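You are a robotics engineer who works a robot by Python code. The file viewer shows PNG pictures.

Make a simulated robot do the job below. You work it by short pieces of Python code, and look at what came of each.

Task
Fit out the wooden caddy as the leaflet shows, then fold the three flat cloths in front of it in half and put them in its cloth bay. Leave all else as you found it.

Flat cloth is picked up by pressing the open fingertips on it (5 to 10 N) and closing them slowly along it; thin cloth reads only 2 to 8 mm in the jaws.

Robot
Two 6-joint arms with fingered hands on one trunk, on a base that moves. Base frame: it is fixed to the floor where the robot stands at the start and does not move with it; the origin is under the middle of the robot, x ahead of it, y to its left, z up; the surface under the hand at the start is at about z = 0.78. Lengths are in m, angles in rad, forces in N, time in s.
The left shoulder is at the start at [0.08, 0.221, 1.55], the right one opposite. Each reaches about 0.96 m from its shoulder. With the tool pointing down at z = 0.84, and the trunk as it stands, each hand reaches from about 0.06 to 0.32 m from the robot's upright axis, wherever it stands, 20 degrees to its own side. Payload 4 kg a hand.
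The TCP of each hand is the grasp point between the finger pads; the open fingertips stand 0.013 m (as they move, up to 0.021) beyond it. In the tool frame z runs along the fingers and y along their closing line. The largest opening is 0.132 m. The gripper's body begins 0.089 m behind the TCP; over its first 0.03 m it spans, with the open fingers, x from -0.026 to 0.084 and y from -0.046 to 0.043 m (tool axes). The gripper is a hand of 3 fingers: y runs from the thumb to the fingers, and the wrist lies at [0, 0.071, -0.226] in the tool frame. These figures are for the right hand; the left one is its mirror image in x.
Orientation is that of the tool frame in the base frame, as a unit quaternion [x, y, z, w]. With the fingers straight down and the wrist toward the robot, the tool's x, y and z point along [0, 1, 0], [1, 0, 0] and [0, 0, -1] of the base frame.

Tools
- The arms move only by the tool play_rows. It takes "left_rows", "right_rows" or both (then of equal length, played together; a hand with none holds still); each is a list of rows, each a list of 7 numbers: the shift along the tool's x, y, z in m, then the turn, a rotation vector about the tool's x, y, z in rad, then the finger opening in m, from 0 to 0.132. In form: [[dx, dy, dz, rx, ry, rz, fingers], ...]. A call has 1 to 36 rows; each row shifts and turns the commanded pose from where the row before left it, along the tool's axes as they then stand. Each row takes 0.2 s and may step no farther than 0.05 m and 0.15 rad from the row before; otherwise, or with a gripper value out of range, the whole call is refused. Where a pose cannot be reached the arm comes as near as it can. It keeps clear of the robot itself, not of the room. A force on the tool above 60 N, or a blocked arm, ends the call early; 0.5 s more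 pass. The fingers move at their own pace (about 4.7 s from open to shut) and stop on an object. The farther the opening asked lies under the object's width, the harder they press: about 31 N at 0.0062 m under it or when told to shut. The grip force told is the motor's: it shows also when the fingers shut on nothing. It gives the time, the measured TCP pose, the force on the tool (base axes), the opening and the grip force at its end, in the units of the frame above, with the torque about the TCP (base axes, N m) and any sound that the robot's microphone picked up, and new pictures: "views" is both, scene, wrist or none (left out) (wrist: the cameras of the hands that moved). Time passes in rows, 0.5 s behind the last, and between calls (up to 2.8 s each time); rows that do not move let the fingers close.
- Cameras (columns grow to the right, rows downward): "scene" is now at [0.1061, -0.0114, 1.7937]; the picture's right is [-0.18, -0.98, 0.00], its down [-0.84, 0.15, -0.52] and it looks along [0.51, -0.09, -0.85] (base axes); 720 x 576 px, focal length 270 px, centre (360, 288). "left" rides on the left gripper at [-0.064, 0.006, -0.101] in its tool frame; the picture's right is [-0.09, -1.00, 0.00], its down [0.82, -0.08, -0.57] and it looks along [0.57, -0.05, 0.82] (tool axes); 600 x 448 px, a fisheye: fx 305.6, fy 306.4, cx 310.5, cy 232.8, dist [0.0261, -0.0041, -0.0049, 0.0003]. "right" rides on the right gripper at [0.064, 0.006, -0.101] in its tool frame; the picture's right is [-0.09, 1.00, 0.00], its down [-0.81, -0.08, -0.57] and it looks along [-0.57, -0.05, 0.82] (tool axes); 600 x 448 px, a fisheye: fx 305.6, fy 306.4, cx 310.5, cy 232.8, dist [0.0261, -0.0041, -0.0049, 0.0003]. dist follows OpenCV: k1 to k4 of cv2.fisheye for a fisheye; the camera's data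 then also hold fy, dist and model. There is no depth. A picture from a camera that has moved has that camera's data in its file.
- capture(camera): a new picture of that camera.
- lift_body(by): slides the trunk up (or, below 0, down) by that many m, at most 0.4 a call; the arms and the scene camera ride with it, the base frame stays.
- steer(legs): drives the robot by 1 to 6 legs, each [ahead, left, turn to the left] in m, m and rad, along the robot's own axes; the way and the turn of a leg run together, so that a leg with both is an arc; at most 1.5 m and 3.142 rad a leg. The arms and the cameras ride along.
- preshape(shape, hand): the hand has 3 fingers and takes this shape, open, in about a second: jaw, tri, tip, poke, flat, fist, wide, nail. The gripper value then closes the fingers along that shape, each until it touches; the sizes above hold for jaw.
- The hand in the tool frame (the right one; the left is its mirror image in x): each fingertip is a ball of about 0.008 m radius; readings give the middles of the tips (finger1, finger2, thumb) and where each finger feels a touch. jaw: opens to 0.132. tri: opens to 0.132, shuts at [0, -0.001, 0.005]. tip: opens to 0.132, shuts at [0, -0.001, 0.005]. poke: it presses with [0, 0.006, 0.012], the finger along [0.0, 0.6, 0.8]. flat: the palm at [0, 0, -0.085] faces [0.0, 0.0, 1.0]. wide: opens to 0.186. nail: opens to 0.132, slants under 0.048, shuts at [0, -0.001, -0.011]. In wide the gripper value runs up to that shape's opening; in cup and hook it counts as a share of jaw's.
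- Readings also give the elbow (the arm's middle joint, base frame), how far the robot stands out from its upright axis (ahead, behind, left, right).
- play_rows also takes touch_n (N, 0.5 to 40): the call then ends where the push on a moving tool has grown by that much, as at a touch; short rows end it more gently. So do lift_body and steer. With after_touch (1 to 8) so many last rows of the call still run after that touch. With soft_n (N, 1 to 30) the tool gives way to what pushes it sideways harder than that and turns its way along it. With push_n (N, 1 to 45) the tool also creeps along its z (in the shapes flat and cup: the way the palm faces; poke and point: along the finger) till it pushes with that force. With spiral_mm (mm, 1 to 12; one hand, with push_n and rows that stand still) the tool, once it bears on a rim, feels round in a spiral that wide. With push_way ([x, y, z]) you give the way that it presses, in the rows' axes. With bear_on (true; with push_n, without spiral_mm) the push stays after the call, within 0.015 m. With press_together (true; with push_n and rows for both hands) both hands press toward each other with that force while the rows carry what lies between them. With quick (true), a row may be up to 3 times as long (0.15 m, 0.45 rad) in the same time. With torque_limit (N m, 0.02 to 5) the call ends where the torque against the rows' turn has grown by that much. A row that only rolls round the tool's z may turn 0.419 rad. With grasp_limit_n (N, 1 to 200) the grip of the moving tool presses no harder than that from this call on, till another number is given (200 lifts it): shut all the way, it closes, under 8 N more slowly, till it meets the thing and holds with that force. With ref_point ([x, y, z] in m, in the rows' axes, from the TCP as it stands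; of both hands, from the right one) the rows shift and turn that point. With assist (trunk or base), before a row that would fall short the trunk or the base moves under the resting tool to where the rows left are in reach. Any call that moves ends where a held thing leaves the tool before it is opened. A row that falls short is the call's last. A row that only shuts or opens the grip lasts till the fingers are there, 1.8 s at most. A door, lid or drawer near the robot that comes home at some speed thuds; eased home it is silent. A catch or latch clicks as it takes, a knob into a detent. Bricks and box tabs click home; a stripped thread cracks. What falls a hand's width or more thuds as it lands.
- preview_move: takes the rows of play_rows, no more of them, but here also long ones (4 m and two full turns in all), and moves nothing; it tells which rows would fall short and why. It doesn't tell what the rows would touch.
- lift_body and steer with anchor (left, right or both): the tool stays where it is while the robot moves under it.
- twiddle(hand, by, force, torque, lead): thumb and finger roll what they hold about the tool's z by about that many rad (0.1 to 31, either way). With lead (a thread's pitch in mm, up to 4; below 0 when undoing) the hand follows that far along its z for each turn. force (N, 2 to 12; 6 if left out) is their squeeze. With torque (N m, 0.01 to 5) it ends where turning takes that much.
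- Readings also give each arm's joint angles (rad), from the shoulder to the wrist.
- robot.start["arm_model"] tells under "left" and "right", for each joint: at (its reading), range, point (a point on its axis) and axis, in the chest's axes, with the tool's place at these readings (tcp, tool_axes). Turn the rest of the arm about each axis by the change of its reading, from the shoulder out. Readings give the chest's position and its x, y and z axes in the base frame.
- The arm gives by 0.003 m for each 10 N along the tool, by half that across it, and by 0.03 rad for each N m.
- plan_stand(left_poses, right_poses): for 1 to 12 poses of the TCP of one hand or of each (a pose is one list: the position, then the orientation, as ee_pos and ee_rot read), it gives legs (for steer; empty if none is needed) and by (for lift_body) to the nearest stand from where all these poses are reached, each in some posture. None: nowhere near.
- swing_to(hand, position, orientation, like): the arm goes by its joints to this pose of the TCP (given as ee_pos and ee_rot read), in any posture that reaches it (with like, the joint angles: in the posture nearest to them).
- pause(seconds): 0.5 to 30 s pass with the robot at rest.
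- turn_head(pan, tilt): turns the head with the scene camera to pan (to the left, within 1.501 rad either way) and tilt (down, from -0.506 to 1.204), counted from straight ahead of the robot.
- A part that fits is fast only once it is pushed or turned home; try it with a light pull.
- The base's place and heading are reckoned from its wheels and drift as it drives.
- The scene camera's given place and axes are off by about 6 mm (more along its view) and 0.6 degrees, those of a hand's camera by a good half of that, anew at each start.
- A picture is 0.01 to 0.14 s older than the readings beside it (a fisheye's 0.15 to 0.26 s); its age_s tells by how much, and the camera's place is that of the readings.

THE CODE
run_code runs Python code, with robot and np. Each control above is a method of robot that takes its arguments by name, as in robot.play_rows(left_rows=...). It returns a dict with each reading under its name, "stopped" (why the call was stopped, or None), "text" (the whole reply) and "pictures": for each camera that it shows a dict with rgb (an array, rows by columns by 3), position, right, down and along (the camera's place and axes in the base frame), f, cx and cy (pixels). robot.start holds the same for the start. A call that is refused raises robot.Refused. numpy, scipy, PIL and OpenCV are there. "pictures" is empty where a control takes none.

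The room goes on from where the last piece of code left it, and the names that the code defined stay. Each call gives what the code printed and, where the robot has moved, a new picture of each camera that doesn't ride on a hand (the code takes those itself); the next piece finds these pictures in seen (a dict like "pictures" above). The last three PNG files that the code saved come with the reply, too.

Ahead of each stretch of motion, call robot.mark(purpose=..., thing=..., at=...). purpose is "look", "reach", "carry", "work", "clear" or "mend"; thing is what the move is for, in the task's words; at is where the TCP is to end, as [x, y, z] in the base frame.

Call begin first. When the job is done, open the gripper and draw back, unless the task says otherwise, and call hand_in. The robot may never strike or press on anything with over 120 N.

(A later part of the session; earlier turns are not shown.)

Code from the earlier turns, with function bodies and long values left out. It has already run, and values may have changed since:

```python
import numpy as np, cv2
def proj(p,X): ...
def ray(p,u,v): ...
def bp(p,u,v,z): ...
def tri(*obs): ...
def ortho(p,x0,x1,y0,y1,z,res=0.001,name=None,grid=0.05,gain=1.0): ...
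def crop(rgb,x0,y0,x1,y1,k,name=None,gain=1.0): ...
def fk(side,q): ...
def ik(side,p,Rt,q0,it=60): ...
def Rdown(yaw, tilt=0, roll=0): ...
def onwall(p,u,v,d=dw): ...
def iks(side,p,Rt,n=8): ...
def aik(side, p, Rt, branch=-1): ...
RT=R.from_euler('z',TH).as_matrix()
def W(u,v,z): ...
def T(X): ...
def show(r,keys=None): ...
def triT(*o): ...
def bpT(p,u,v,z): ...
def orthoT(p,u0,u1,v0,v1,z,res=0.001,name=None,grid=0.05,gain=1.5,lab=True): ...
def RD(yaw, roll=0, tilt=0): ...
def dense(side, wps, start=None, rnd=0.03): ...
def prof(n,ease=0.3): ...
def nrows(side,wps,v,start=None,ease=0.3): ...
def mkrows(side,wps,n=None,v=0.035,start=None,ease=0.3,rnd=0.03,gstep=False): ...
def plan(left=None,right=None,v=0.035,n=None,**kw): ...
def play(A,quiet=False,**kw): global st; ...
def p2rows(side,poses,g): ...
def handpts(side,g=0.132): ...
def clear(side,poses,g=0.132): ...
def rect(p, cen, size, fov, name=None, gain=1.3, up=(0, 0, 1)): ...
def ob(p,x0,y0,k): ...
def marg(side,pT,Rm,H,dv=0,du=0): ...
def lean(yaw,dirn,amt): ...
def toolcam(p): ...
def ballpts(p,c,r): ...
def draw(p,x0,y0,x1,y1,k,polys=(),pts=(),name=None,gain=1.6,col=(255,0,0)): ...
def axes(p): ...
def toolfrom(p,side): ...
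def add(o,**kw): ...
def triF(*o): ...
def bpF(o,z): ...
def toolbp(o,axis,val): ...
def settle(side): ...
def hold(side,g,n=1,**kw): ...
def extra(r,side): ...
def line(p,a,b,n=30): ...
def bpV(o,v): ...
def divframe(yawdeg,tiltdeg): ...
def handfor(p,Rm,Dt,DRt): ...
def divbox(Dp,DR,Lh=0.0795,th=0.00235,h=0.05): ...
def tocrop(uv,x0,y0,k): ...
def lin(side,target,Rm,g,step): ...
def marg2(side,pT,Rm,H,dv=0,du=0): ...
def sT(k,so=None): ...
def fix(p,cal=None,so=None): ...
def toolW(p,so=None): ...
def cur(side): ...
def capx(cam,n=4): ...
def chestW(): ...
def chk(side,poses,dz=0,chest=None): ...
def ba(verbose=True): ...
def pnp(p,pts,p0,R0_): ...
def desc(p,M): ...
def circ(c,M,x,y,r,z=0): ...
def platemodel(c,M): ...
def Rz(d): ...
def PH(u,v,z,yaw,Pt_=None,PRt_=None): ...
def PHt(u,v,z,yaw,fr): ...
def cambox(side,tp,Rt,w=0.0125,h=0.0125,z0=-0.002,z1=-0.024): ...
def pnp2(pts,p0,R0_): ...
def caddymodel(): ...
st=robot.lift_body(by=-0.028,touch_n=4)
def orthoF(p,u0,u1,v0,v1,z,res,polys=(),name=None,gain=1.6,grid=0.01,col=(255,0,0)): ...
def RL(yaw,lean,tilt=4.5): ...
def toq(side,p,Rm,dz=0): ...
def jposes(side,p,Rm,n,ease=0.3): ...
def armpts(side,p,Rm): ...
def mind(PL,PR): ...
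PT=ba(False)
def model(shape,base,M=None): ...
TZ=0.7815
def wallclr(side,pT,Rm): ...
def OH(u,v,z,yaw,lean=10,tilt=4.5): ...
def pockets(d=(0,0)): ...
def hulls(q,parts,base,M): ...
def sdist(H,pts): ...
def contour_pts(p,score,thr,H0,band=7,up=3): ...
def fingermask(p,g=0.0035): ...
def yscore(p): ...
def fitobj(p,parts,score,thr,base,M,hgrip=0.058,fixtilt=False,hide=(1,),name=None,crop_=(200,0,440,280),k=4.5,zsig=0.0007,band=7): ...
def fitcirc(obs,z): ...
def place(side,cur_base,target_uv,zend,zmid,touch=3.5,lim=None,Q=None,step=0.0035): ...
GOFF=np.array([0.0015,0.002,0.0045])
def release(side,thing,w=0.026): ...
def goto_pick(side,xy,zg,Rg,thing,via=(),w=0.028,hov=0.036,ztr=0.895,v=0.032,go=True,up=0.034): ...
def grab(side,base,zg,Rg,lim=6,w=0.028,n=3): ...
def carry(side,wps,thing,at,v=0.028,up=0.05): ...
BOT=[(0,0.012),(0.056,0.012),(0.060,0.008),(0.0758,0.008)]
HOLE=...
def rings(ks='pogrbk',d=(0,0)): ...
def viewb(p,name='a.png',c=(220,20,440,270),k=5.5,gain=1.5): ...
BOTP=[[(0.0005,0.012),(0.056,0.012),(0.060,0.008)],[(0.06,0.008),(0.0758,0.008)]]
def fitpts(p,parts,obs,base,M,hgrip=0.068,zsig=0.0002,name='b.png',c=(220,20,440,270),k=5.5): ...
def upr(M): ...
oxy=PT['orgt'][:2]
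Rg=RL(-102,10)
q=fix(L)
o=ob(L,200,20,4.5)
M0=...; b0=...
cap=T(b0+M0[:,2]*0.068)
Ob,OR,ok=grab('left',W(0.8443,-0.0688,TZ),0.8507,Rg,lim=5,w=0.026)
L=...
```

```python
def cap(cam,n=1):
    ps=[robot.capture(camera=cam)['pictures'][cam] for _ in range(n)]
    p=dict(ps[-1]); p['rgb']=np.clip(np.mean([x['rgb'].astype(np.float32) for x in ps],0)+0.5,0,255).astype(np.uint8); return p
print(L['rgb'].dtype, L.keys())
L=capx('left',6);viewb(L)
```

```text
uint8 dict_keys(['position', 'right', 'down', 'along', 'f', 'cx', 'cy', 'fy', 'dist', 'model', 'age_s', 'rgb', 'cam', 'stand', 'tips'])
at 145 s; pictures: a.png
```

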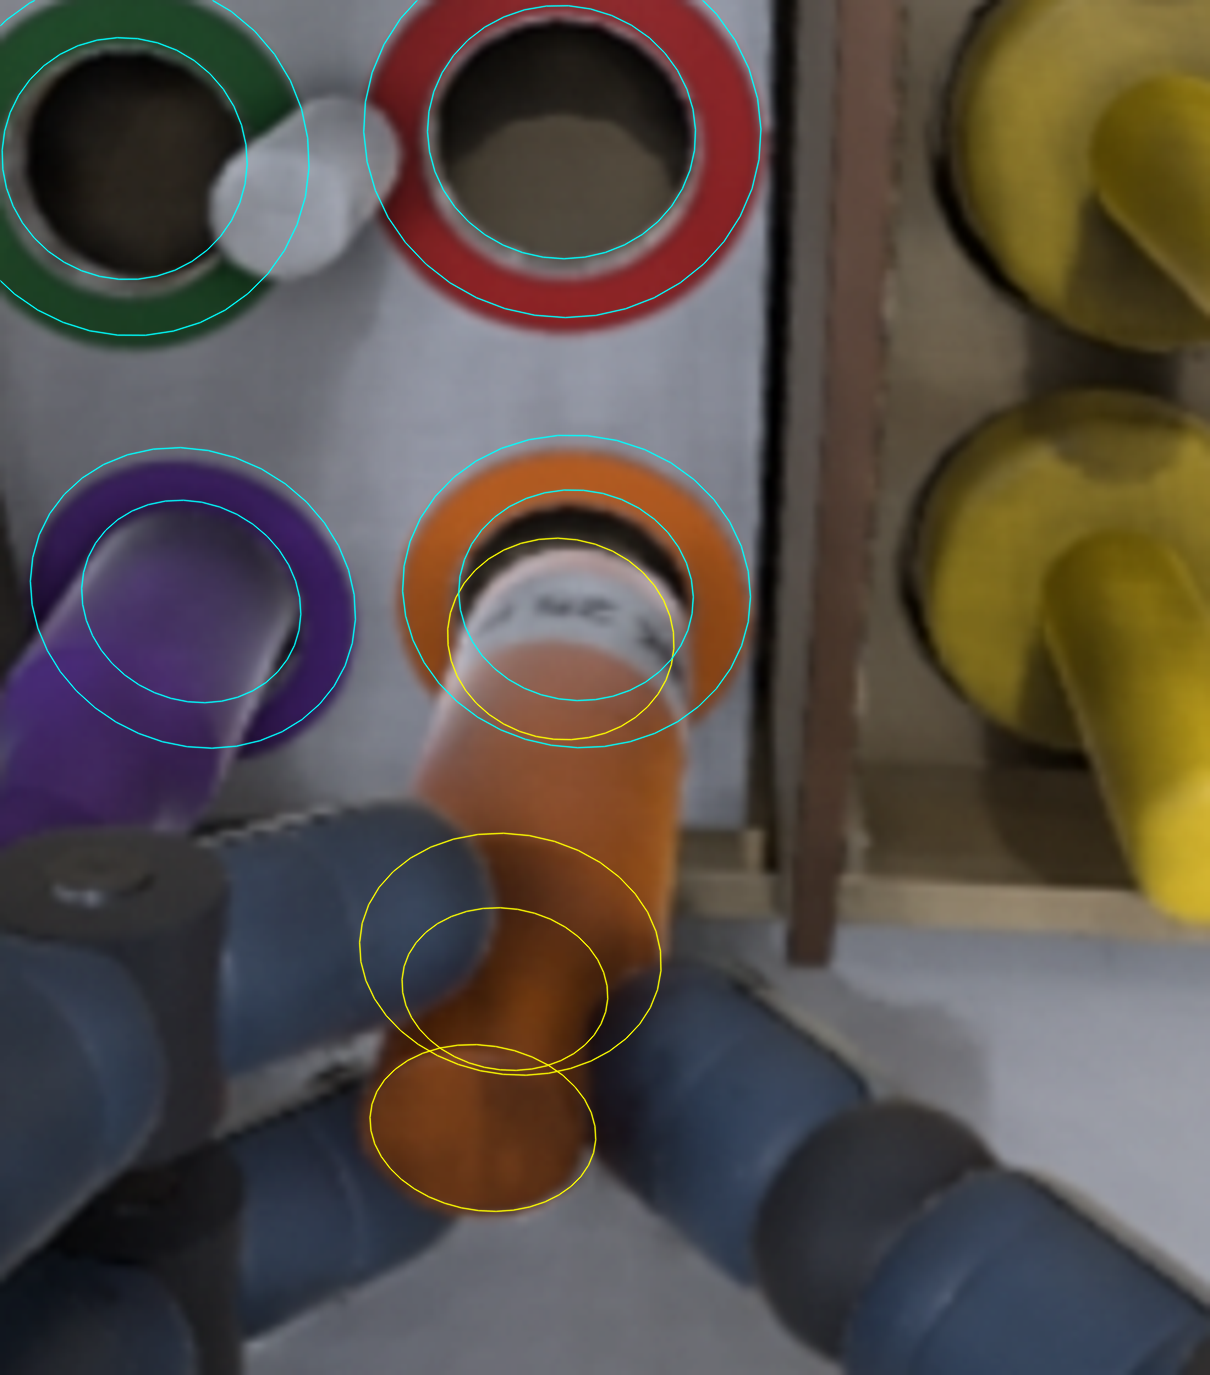

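```python
o=ob(L,220,20,5.5);tp,Rt=toolW(L)
b1,M1=fitpts(L,BOTP,[o(570,548),o(510,565),o(630,564),o(470,615),o(676,615),o(440,705),o(415,780),o(688,700),o(682,800),o(670,930),o(360,1120),o(395,1183),o(490,1216),o(560,1190)],tp+Rt@Ob,Rt@OR)
print(fitcirc([o(570,450),o(480,472),o(415,535),o(396,610),o(410,665),o(660,472),o(730,540),o(749,610),o(730,680)],0.818))
print(fitcirc([o(562,335),o(450,305),o(400,255),o(680,298),o(745,225),o(766,140),o(745,50),o(385,45)],0.818))
```

```text
base [0.988  0.0414 0.8284] axis lean deg [-0.6 -2. ] [-0.3 -0.4  0.1 -0.1  0.9  0.1  0.2 -0.1 -0.8 -0.8 -0.4 -0.2 -0.2  0.5]
(array([0.9887, 0.0401]), np.float64(0.0197), array([-0.0001, -0.0001, -0.0001,  0.0001,  0.0001,  0.0001,  0.0001,
       -0.    , -0.0002]))
(array([0.9362, 0.0399]), np.float64(0.02), array([ 0.    ,  0.0004, -0.0001, -0.0002, -0.0002, -0.0001,  0.0004,
       -0.0003]))
at 145 s; pictures: b.png
```

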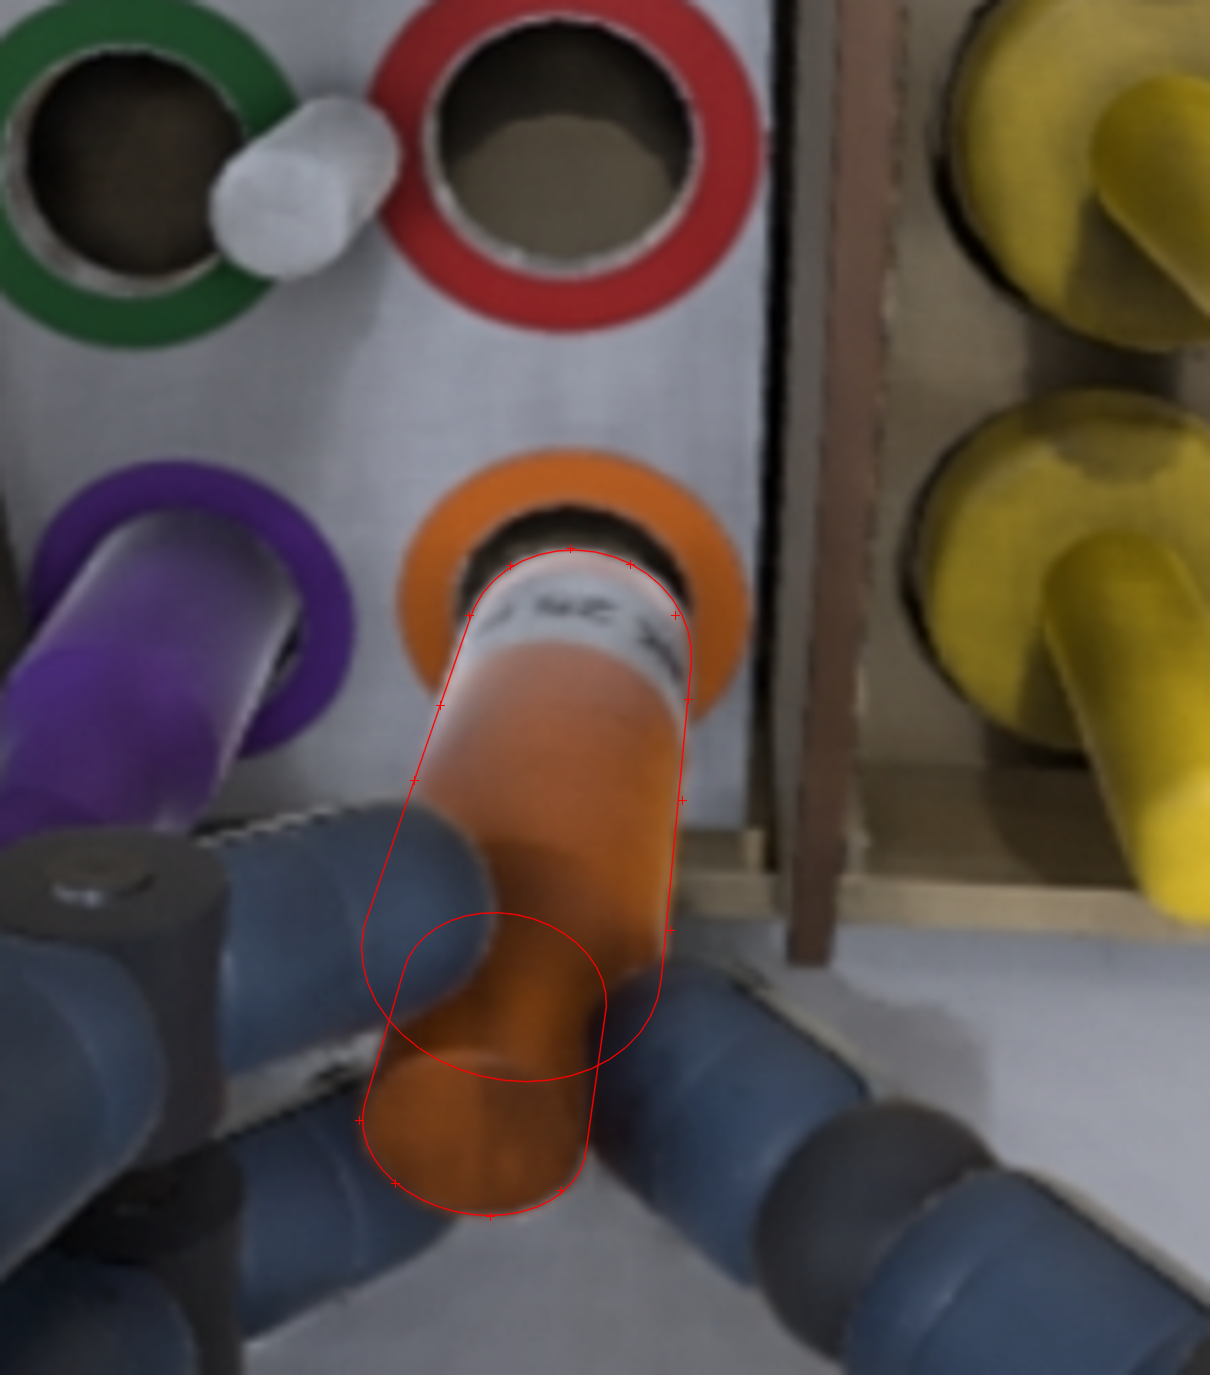

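```python
Q=upr(M1);OR=Rt.T@M1
Ob=place('left',b1,(0.9885,0.0401),0.7915,0.824,touch=3,Q=Q,step=0.004)
L=capx('left',3);viewb(L)
```

```text
None [0.4, -0.1, 0.8] [[-0.0066, 0.008, 0.0097], [0.0066, 0.0073, 0.0053], [-0.0001, -0.0063, 0.005]] base now [0.9892 0.0398 0.7935]
at 148 s; pictures: scene, a.png
```

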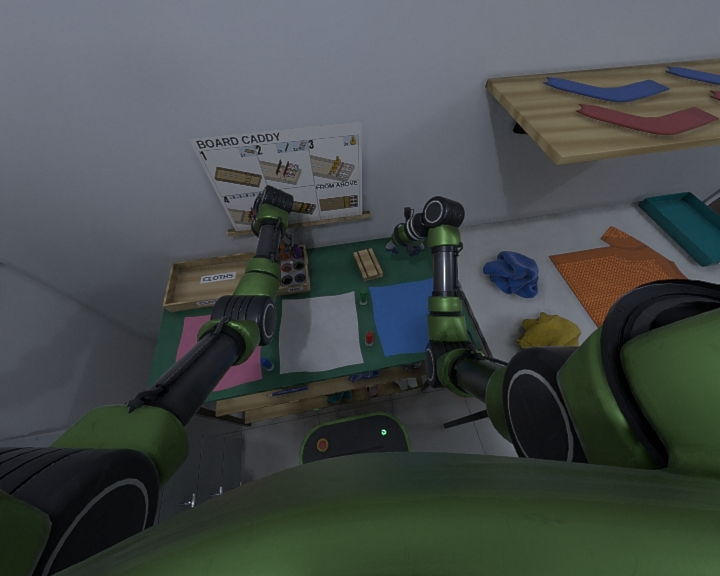

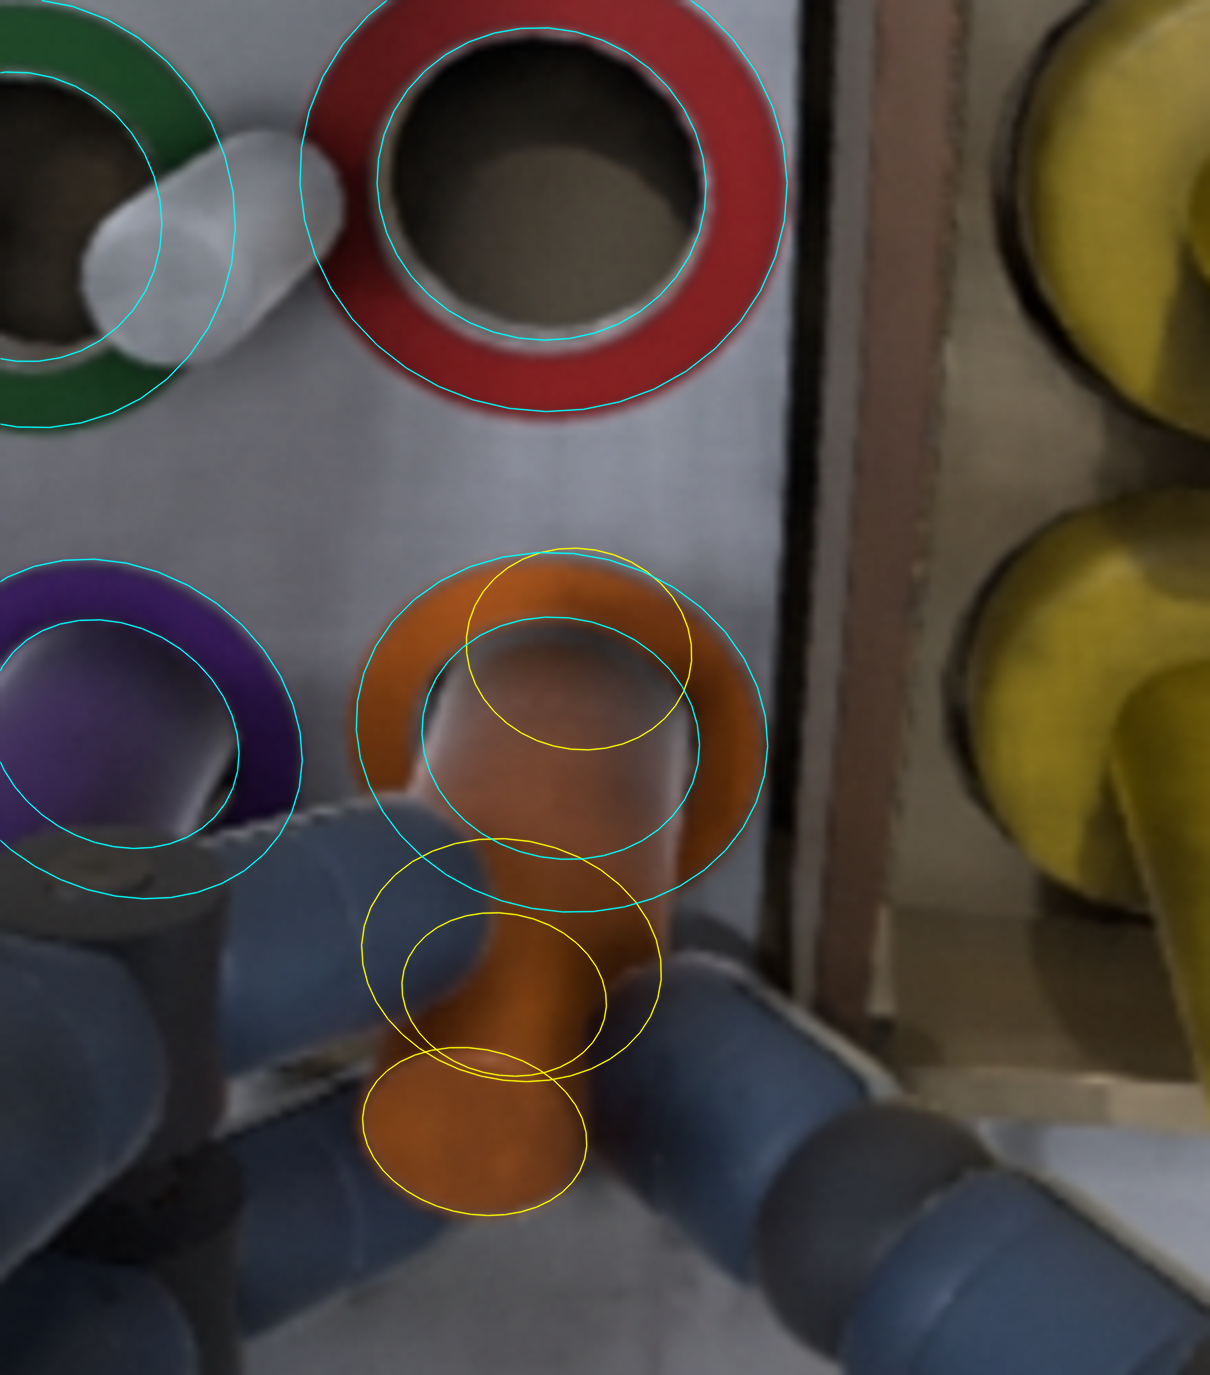

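```python
def goto_pick(side,xy,zg,Rg,thing,via=(),w=0.026,hov=0.03,ztr=0.897,v=0.034,go=True,up=0.038,w0=0.020):
    tp,Rt=cur(side);g=W(xy[0],xy[1],zg)-Rg@GOFF;t=T(tp);gt=T(g)
    wp=[(tp+W(-0.002,0,up),Rt,w0)]+[(W(*p),M,w) for p,M in via]+[(W(gt[0],gt[1],ztr),Rg,w),(g+[0,0,hov],Rg,w)]
    A,PP=plan(**{side:wp},v=v,rnd=0.025)
    for i,r_ in enumerate(A[side+'_rows']):r_[6]=w0 if i<3 else w
    pr=cur('right')
    print('wall',min(wallclr(side,T(p),M) for p,M in PP[side]),clear(side,PP[side][3:],w),'arms',mind(PP[side],[pr]*len(PP[side])).min())
    print(np.array([T(p) for p,M in PP[side]]).round(3).tolist())
    if go:
        robot.mark(purpose='reach',thing=thing,at=g.tolist());play(A,quiet=True);print(st['stopped'],T(cur(side)[0]).round(4))
    return g
gxy=PT['grnt'][:2]+[-0.001,0.0012]
print([(yaw,[marg2('left',(gxy[0],gxy[1],z),RL(yaw,10),1.349,dv=-0.098-0.049,du=0.02)[1].round(2) for z in (0.85,0.88,0.91)]) for yaw in (-125,-130,-135,-140)])
Rg=RL(-135,10)
g=goto_pick('left',gxy,0.8507,Rg,'green ink bottle',via=[((0.93,0.0,0.905),RL(-106,10))],go=False)
```

```text
[(-125, [np.float64(0.28), np.float64(0.21), np.float64(0.15)]), (-130, [np.float64(0.32), np.float64(0.26), np.float64(0.2)]), (-135, [np.float64(0.37), np.float64(0.31), np.float64(0.24)]), (-140, [np.float64(0.42), np.float64(0.35), np.float64(0.29)])]
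left rows 15 min margin 0.26 at 10 end 0.29 [-0.72  0.38  0.    1.59 -0.62 -1.72 -1.74]
wall 0.0161 zmin 0.868 umax 0.978 arms 0.17
[[0.987, 0.043, 0.875], [0.986, 0.043, 0.89], [0.977, 0.037, 0.903], [0.955, 0.019, 0.905], [0.931, -0.001, 0.905], [0.91, -0.026, 0.904], [0.89, -0.051, 0.903], [0.87, -0.076, 0.902], [0.85, -0.101, 0.901], [0.83, -0.126, 0.9], [0.81, -0.152, 0.899], [0.791, -0.175, 0.898], [0.777, -0.193, 0.897], [0.77, -0.202, 0.893], [0.77, -0.202, 0.885]]
at 148 s; pictures: none, as the robot has not moved
```

```python
release('left','orange ink bottle',w=0.020)
print(st['stopped'],st['left_grip_width'],st.get('left_touch'))
Rg=RL(-125,10)
g=goto_pick('left',gxy,0.8507,Rg,'green ink bottle',via=[((0.93,0.0,0.905),RL(-104,10))])
L=capx('left',4);q=fix(L)
draw(L,200,20,460,300,4.5,[proj(q,b) for b in model(BOT,W(gxy[0],gxy[1],TZ))],name='a.png',gain=1.6)
```

```text
None 0.0191 None
left rows 15 min margin 0.17 at 12 end 0.2 [-0.73  0.4   0.    1.55 -0.66 -1.81 -1.59]
wall 0.017 zmin 0.868 umax 0.976 arms 0.16
[[0.986, 0.043, 0.874], [0.985, 0.043, 0.889], [0.976, 0.037, 0.902], [0.954, 0.019, 0.904], [0.93, -0.002, 0.905], [0.909, -0.026, 0.904], [0.889, -0.051, 0.903], [0.869, -0.076, 0.902], [0.849, -0.101, 0.901], [0.829, -0.127, 0.9], [0.809, -0.152, 0.899], [0.791, -0.175, 0.898], [0.777, -0.193, 0.897], [0.77, -0.202, 0.893], [0.77, -0.202, 0.885]]
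None [ 0.7692 -0.2012  0.8861]
at 153 s; pictures: scene, a.png
```

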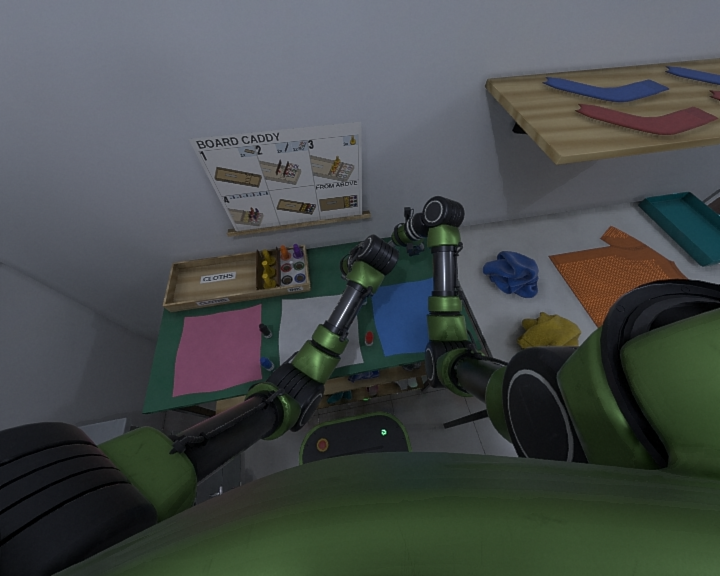

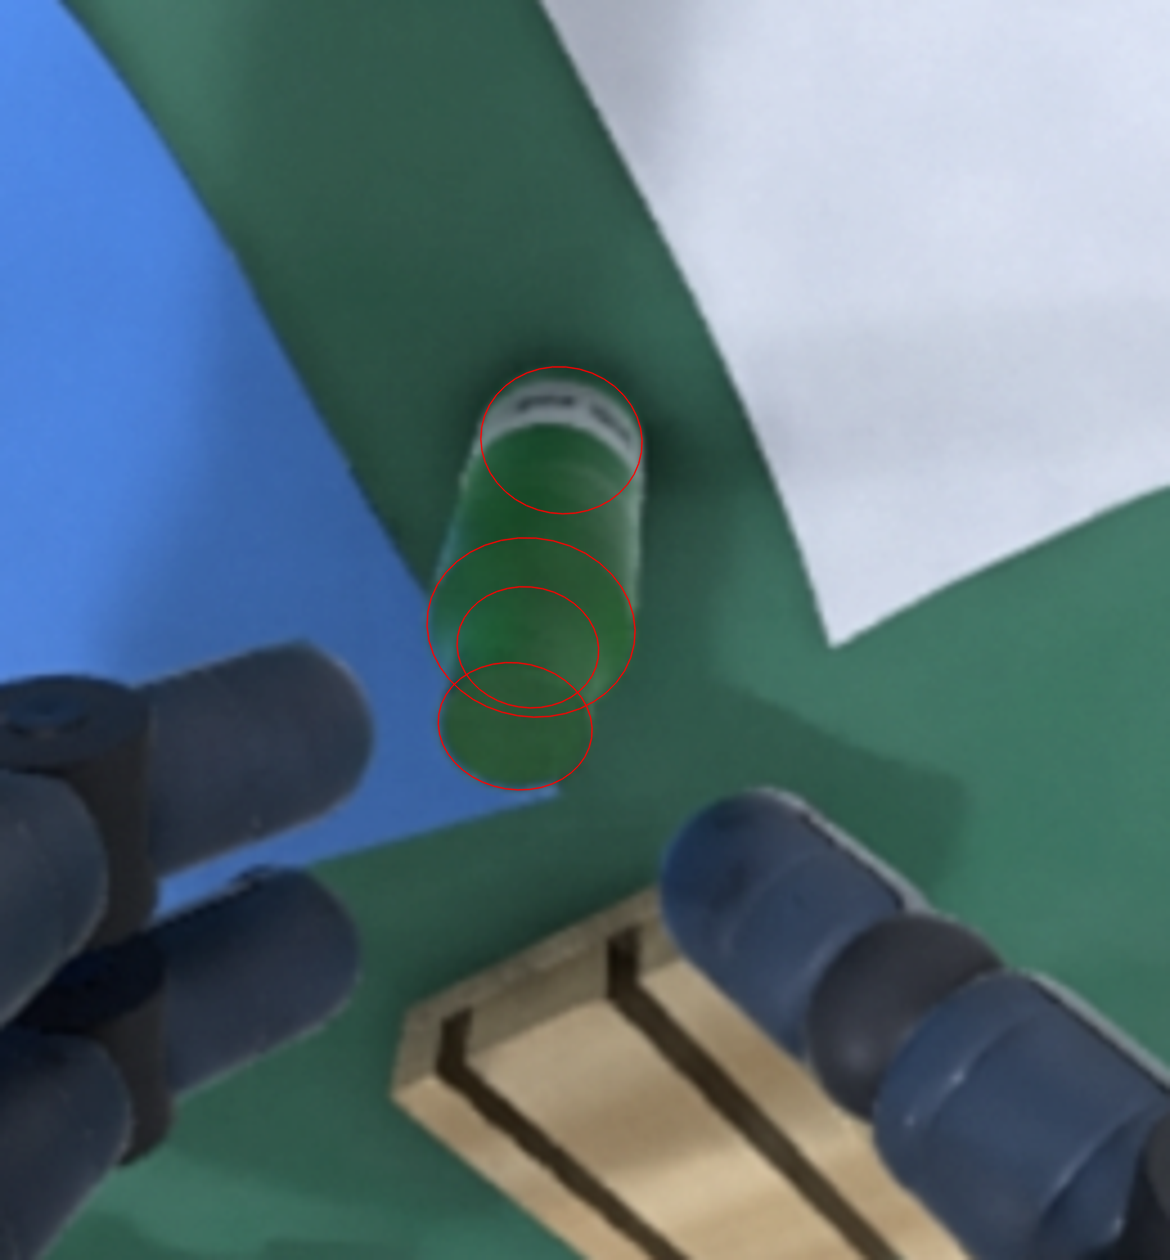

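```python
gx=gxy+[-0.0002,0.0002]
Ob,OR,ok=grab('left',W(gx[0],gx[1],TZ),0.8507,Rg,lim=5,w=0.026)
print(ok)
if ok:
    hx,hy=0.9362,-0.0042
    carry('left',[OH(0.875,-0.10,0.842,-115),OH(0.925,-0.02,0.841,-106),OH(hx-0.001,hy-0.002,0.829,-105)],'green ink bottle',OH(hx,hy,0.793,-105)[0],up=0.035,v=0.026)
    L=capx('left',6);viewb(L,gain=1.8)
```

```text
left rows 3 min margin 0.21 at 0 end 0.26 [-0.73  0.38  0.    1.49 -0.65 -1.75 -1.54]
grip 0.0044 3.8 [[-0.0055, 0.011, 0.0097], [0.007, 0.0089, 0.0051], [-0.0003, -0.0043, 0.0064]] [[-0.0119, 0.0125, 0.0044], [0.012, 0.0115, 0.0057], [0.0003, -0.0115, 0.0037]]
True
left rows 15 min margin 0.19 at 3 end 0.31 [-0.29  0.61  0.    1.27 -0.63 -1.69 -1.62]
wall 0.0615
[[0.77, -0.205, 0.788], [0.77, -0.205, 0.8], [0.774, -0.201, 0.814], [0.788, -0.187, 0.821], [0.806, -0.169, 0.825], [0.824, -0.151, 0.83], [0.841, -0.134, 0.834], [0.859, -0.116, 0.838], [0.876, -0.097, 0.841], [0.89, -0.076, 0.842], [0.904, -0.054, 0.841], [0.916, -0.034, 0.841], [0.926, -0.019, 0.839], [0.932, -0.011, 0.833], [0.935, -0.006, 0.829]]
None [[-0.0065, 0.0089, 0.0087], [0.0075, 0.0087, 0.0047], [0.0004, -0.0054, 0.0056]] [[-0.0119, 0.0125, 0.0044], [0.0112, 0.0102, 0.0066], [0.0004, -0.0113, 0.0052]]
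at 159 s; pictures: scene, a.png
```

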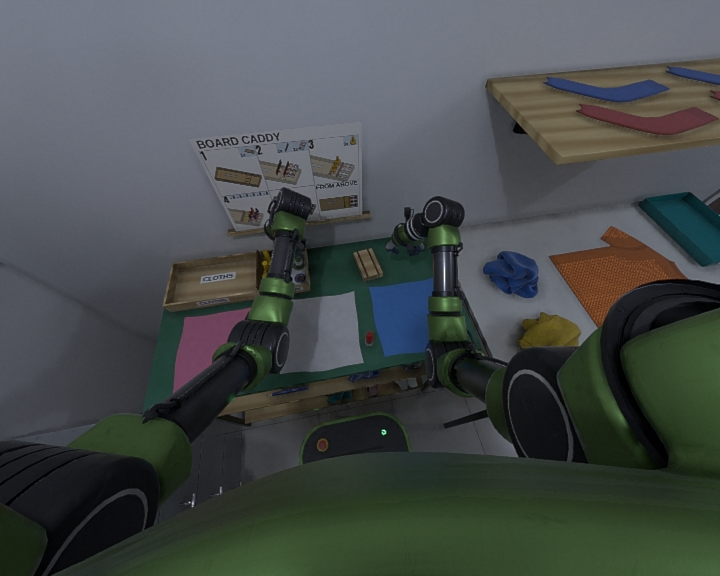

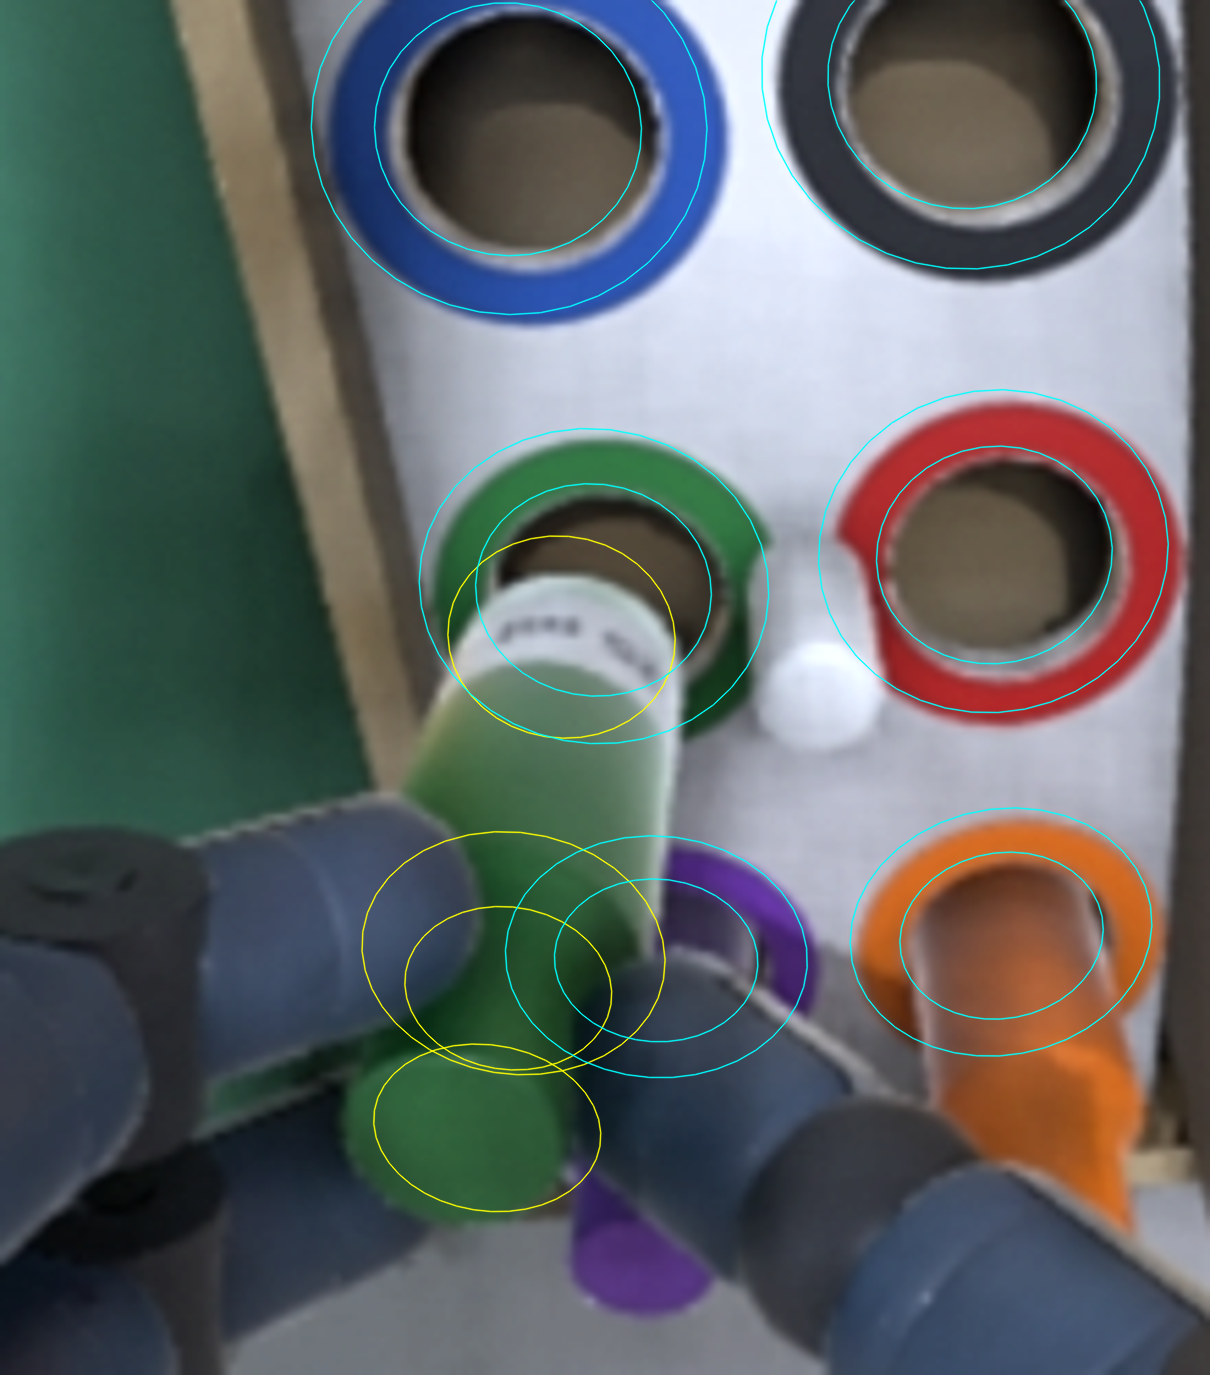

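```python
o=ob(L,220,20,5.5);tp,Rt=toolW(L)
b1,M1=fitpts(L,BOTP,[o(560,574),o(505,588),o(625,590),o(466,635),o(668,630),o(435,708),o(405,778),o(682,720),o(673,800),o(660,930),o(343,1120),o(378,1185),o(470,1222),o(540,1200)],tp+Rt@Ob,Rt@OR)
print(fitcirc([o(600,438),o(520,455),o(460,505),o(435,580),o(440,650),o(690,458),o(755,510),o(710,728)],0.818))
print(fitcirc([o(1010,400),o(915,422),o(850,495),o(1110,430),o(1170,495),o(1185,570),o(1150,660),o(1080,712),o(1000,727),o(910,707)],0.818))
print(fitcirc([o(528,325),o(410,290),o(345,220),o(328,130),o(360,30),o(650,285),o(712,210),o(728,140),o(700,40)],0.818))
print(fitcirc([o(985,284),o(860,245),o(795,170),o(778,90),o(797,15),o(1100,248),o(1160,170),o(1177,90)],0.818))
```

```text
base [ 0.94   -0.0066  0.8286] axis lean deg [-2.7 -1.7] [ 0.2 -0.3  0.3 -0.   0.2 -0.4 -0.9 -0.5 -0.6 -1.1 -0.4  0.1 -0.3  0. ]
(array([ 0.9368, -0.0028]), np.float64(0.0196), array([-0.0001,  0.0002,  0.    , -0.0004,  0.0003, -0.0001,  0.0001,
       -0.0001]))
(array([0.9368, 0.0414]), np.float64(0.0198), array([-0.    ,  0.0004, -0.0002, -0.0002, -0.0001,  0.    ,  0.0002,
        0.0001, -0.0003,  0.0001]))
(array([ 0.8848, -0.0031]), np.float64(0.0196), array([-0.0001,  0.0001,  0.0003, -0.0002, -0.0001, -0.0002, -0.0001,
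        0.0001,  0.0001]))
(array([0.8851, 0.041 ]), np.float64(0.0193), array([-0.0001, -0.    ,  0.0002,  0.0001, -0.0002,  0.    , -0.0001,
        0.0002]))
at 159 s; pictures: b.png
```

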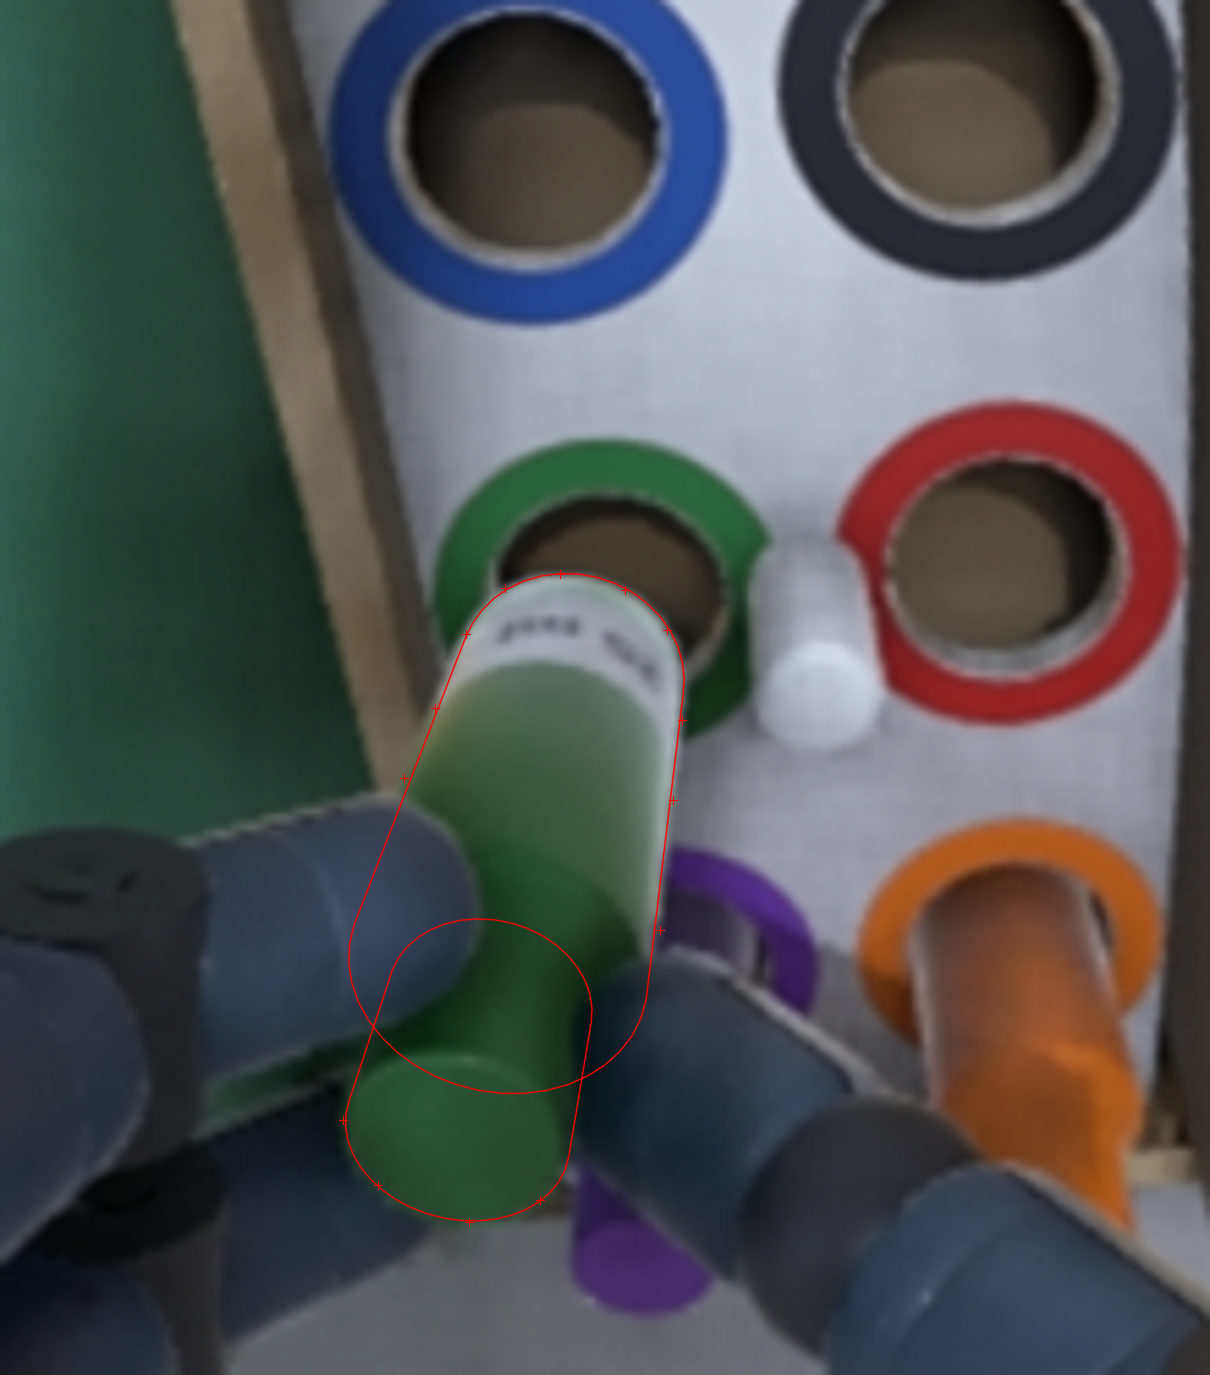

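```python
HOLE.update(g=(0.9368,-0.0028),r=(0.9368,0.0412),b=(0.8848,-0.0031),k=(0.8850,0.0410),o=(0.9887,0.0410),p=(0.9887,-0.003))
Q=upr(M1);OR=Rt.T@M1
Ob=place('left',b1,(0.9365,-0.0028),0.7915,0.824,touch=3,Q=Q,step=0.004)
L=capx('left',3);viewb(L,gain=1.8)
rxy=PT['redt'][:2]+[-0.001,0.0012]
print([(yaw,[marg2('left',(rxy[0],rxy[1],z),RL(yaw,10),1.349,dv=-0.098-0.049,du=0.02)[1].round(2) for z in (0.85,0.88,0.91)]) for yaw in (-140,-145,-150,-155,-160,-170)])
```

```text
stopped in row 12 (left hand): the force on the tool changed by as much as was asked; the commanded pose now lies on the row's line, as far along as the tool got [-0.1, -1.4, 1.5] [[-0.0065, 0.0094, 0.0102], [0.0083, 0.0078, 0.0046], [0.0, -0.0042, 0.0066]] base now [ 0.9364 -0.0026  0.793 ]
[(-140, [np.float64(0.22), np.float64(0.15), np.float64(0.08)]), (-145, [np.float64(0.27), np.float64(0.2), np.float64(0.13)]), (-150, [np.float64(0.32), np.float64(0.25), np.float64(0.18)]), (-155, [np.float64(0.37), np.float64(0.3), np.float64(0.22)]), (-160, [np.float64(0.41), np.float64(0.34), np.float64(0.26)]), (-170, [np.float64(0.5), np.float64(0.42), np.float64(0.34)])]
at 162 s; pictures: scene, a.png
```

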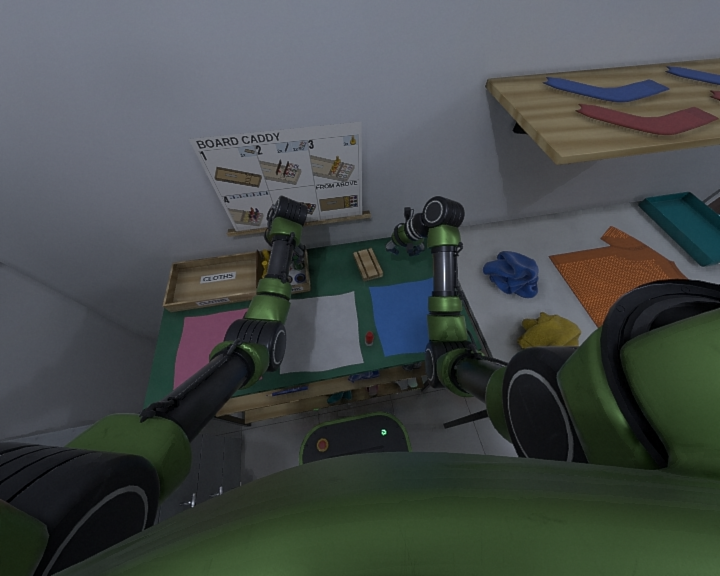

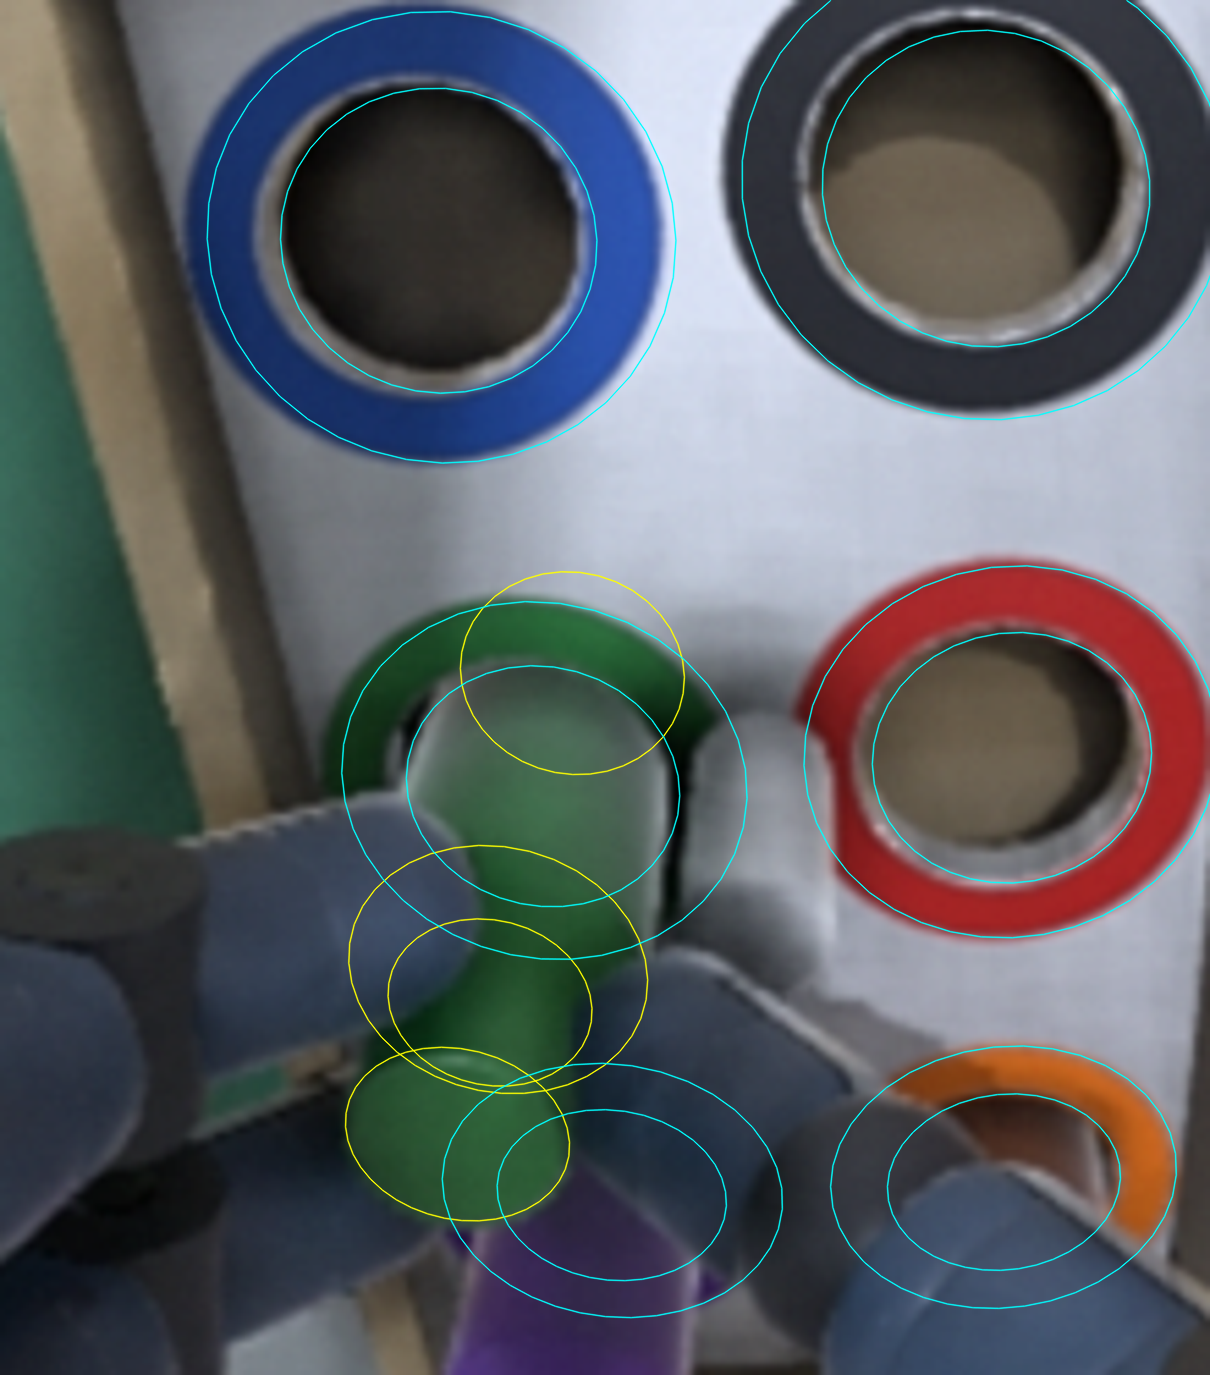

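```python
release('left','green ink bottle',w=0.020)
print(st['stopped'],st['left_grip_width'],st.get('left_touch'))
Rg=RL(-147,10)
g=goto_pick('left',rxy,0.8507,Rg,'red ink bottle',via=[((0.89,-0.03,0.903),RL(-111,10))],v=0.038,ztr=0.895)
L=capx('left',4);q=fix(L)
draw(L,200,20,460,300,4.5,[proj(q,b) for b in model(BOT,W(rxy[0],rxy[1],TZ))],name='a.png',gain=1.5,col=(255,255,0))
```

```text
None 0.0205 None
left rows 14 min margin 0.19 at 10 end 0.21 [-0.92  0.09  0.    1.98 -0.63 -1.8  -1.82]
wall 0.0599 zmin 0.868 umax 0.919 arms 0.18
[[0.934, 0.002, 0.876], [0.932, 0.002, 0.894], [0.918, -0.009, 0.904], [0.888, -0.03, 0.903], [0.857, -0.051, 0.902], [0.825, -0.07, 0.901], [0.794, -0.09, 0.9], [0.762, -0.11, 0.899], [0.73, -0.129, 0.898], [0.699, -0.149, 0.897], [0.667, -0.169, 0.896], [0.644, -0.183, 0.895], [0.629, -0.193, 0.894], [0.628, -0.193, 0.885]]
None [ 0.627  -0.1936  0.8848]
at 167 s; pictures: scene, a.png
```

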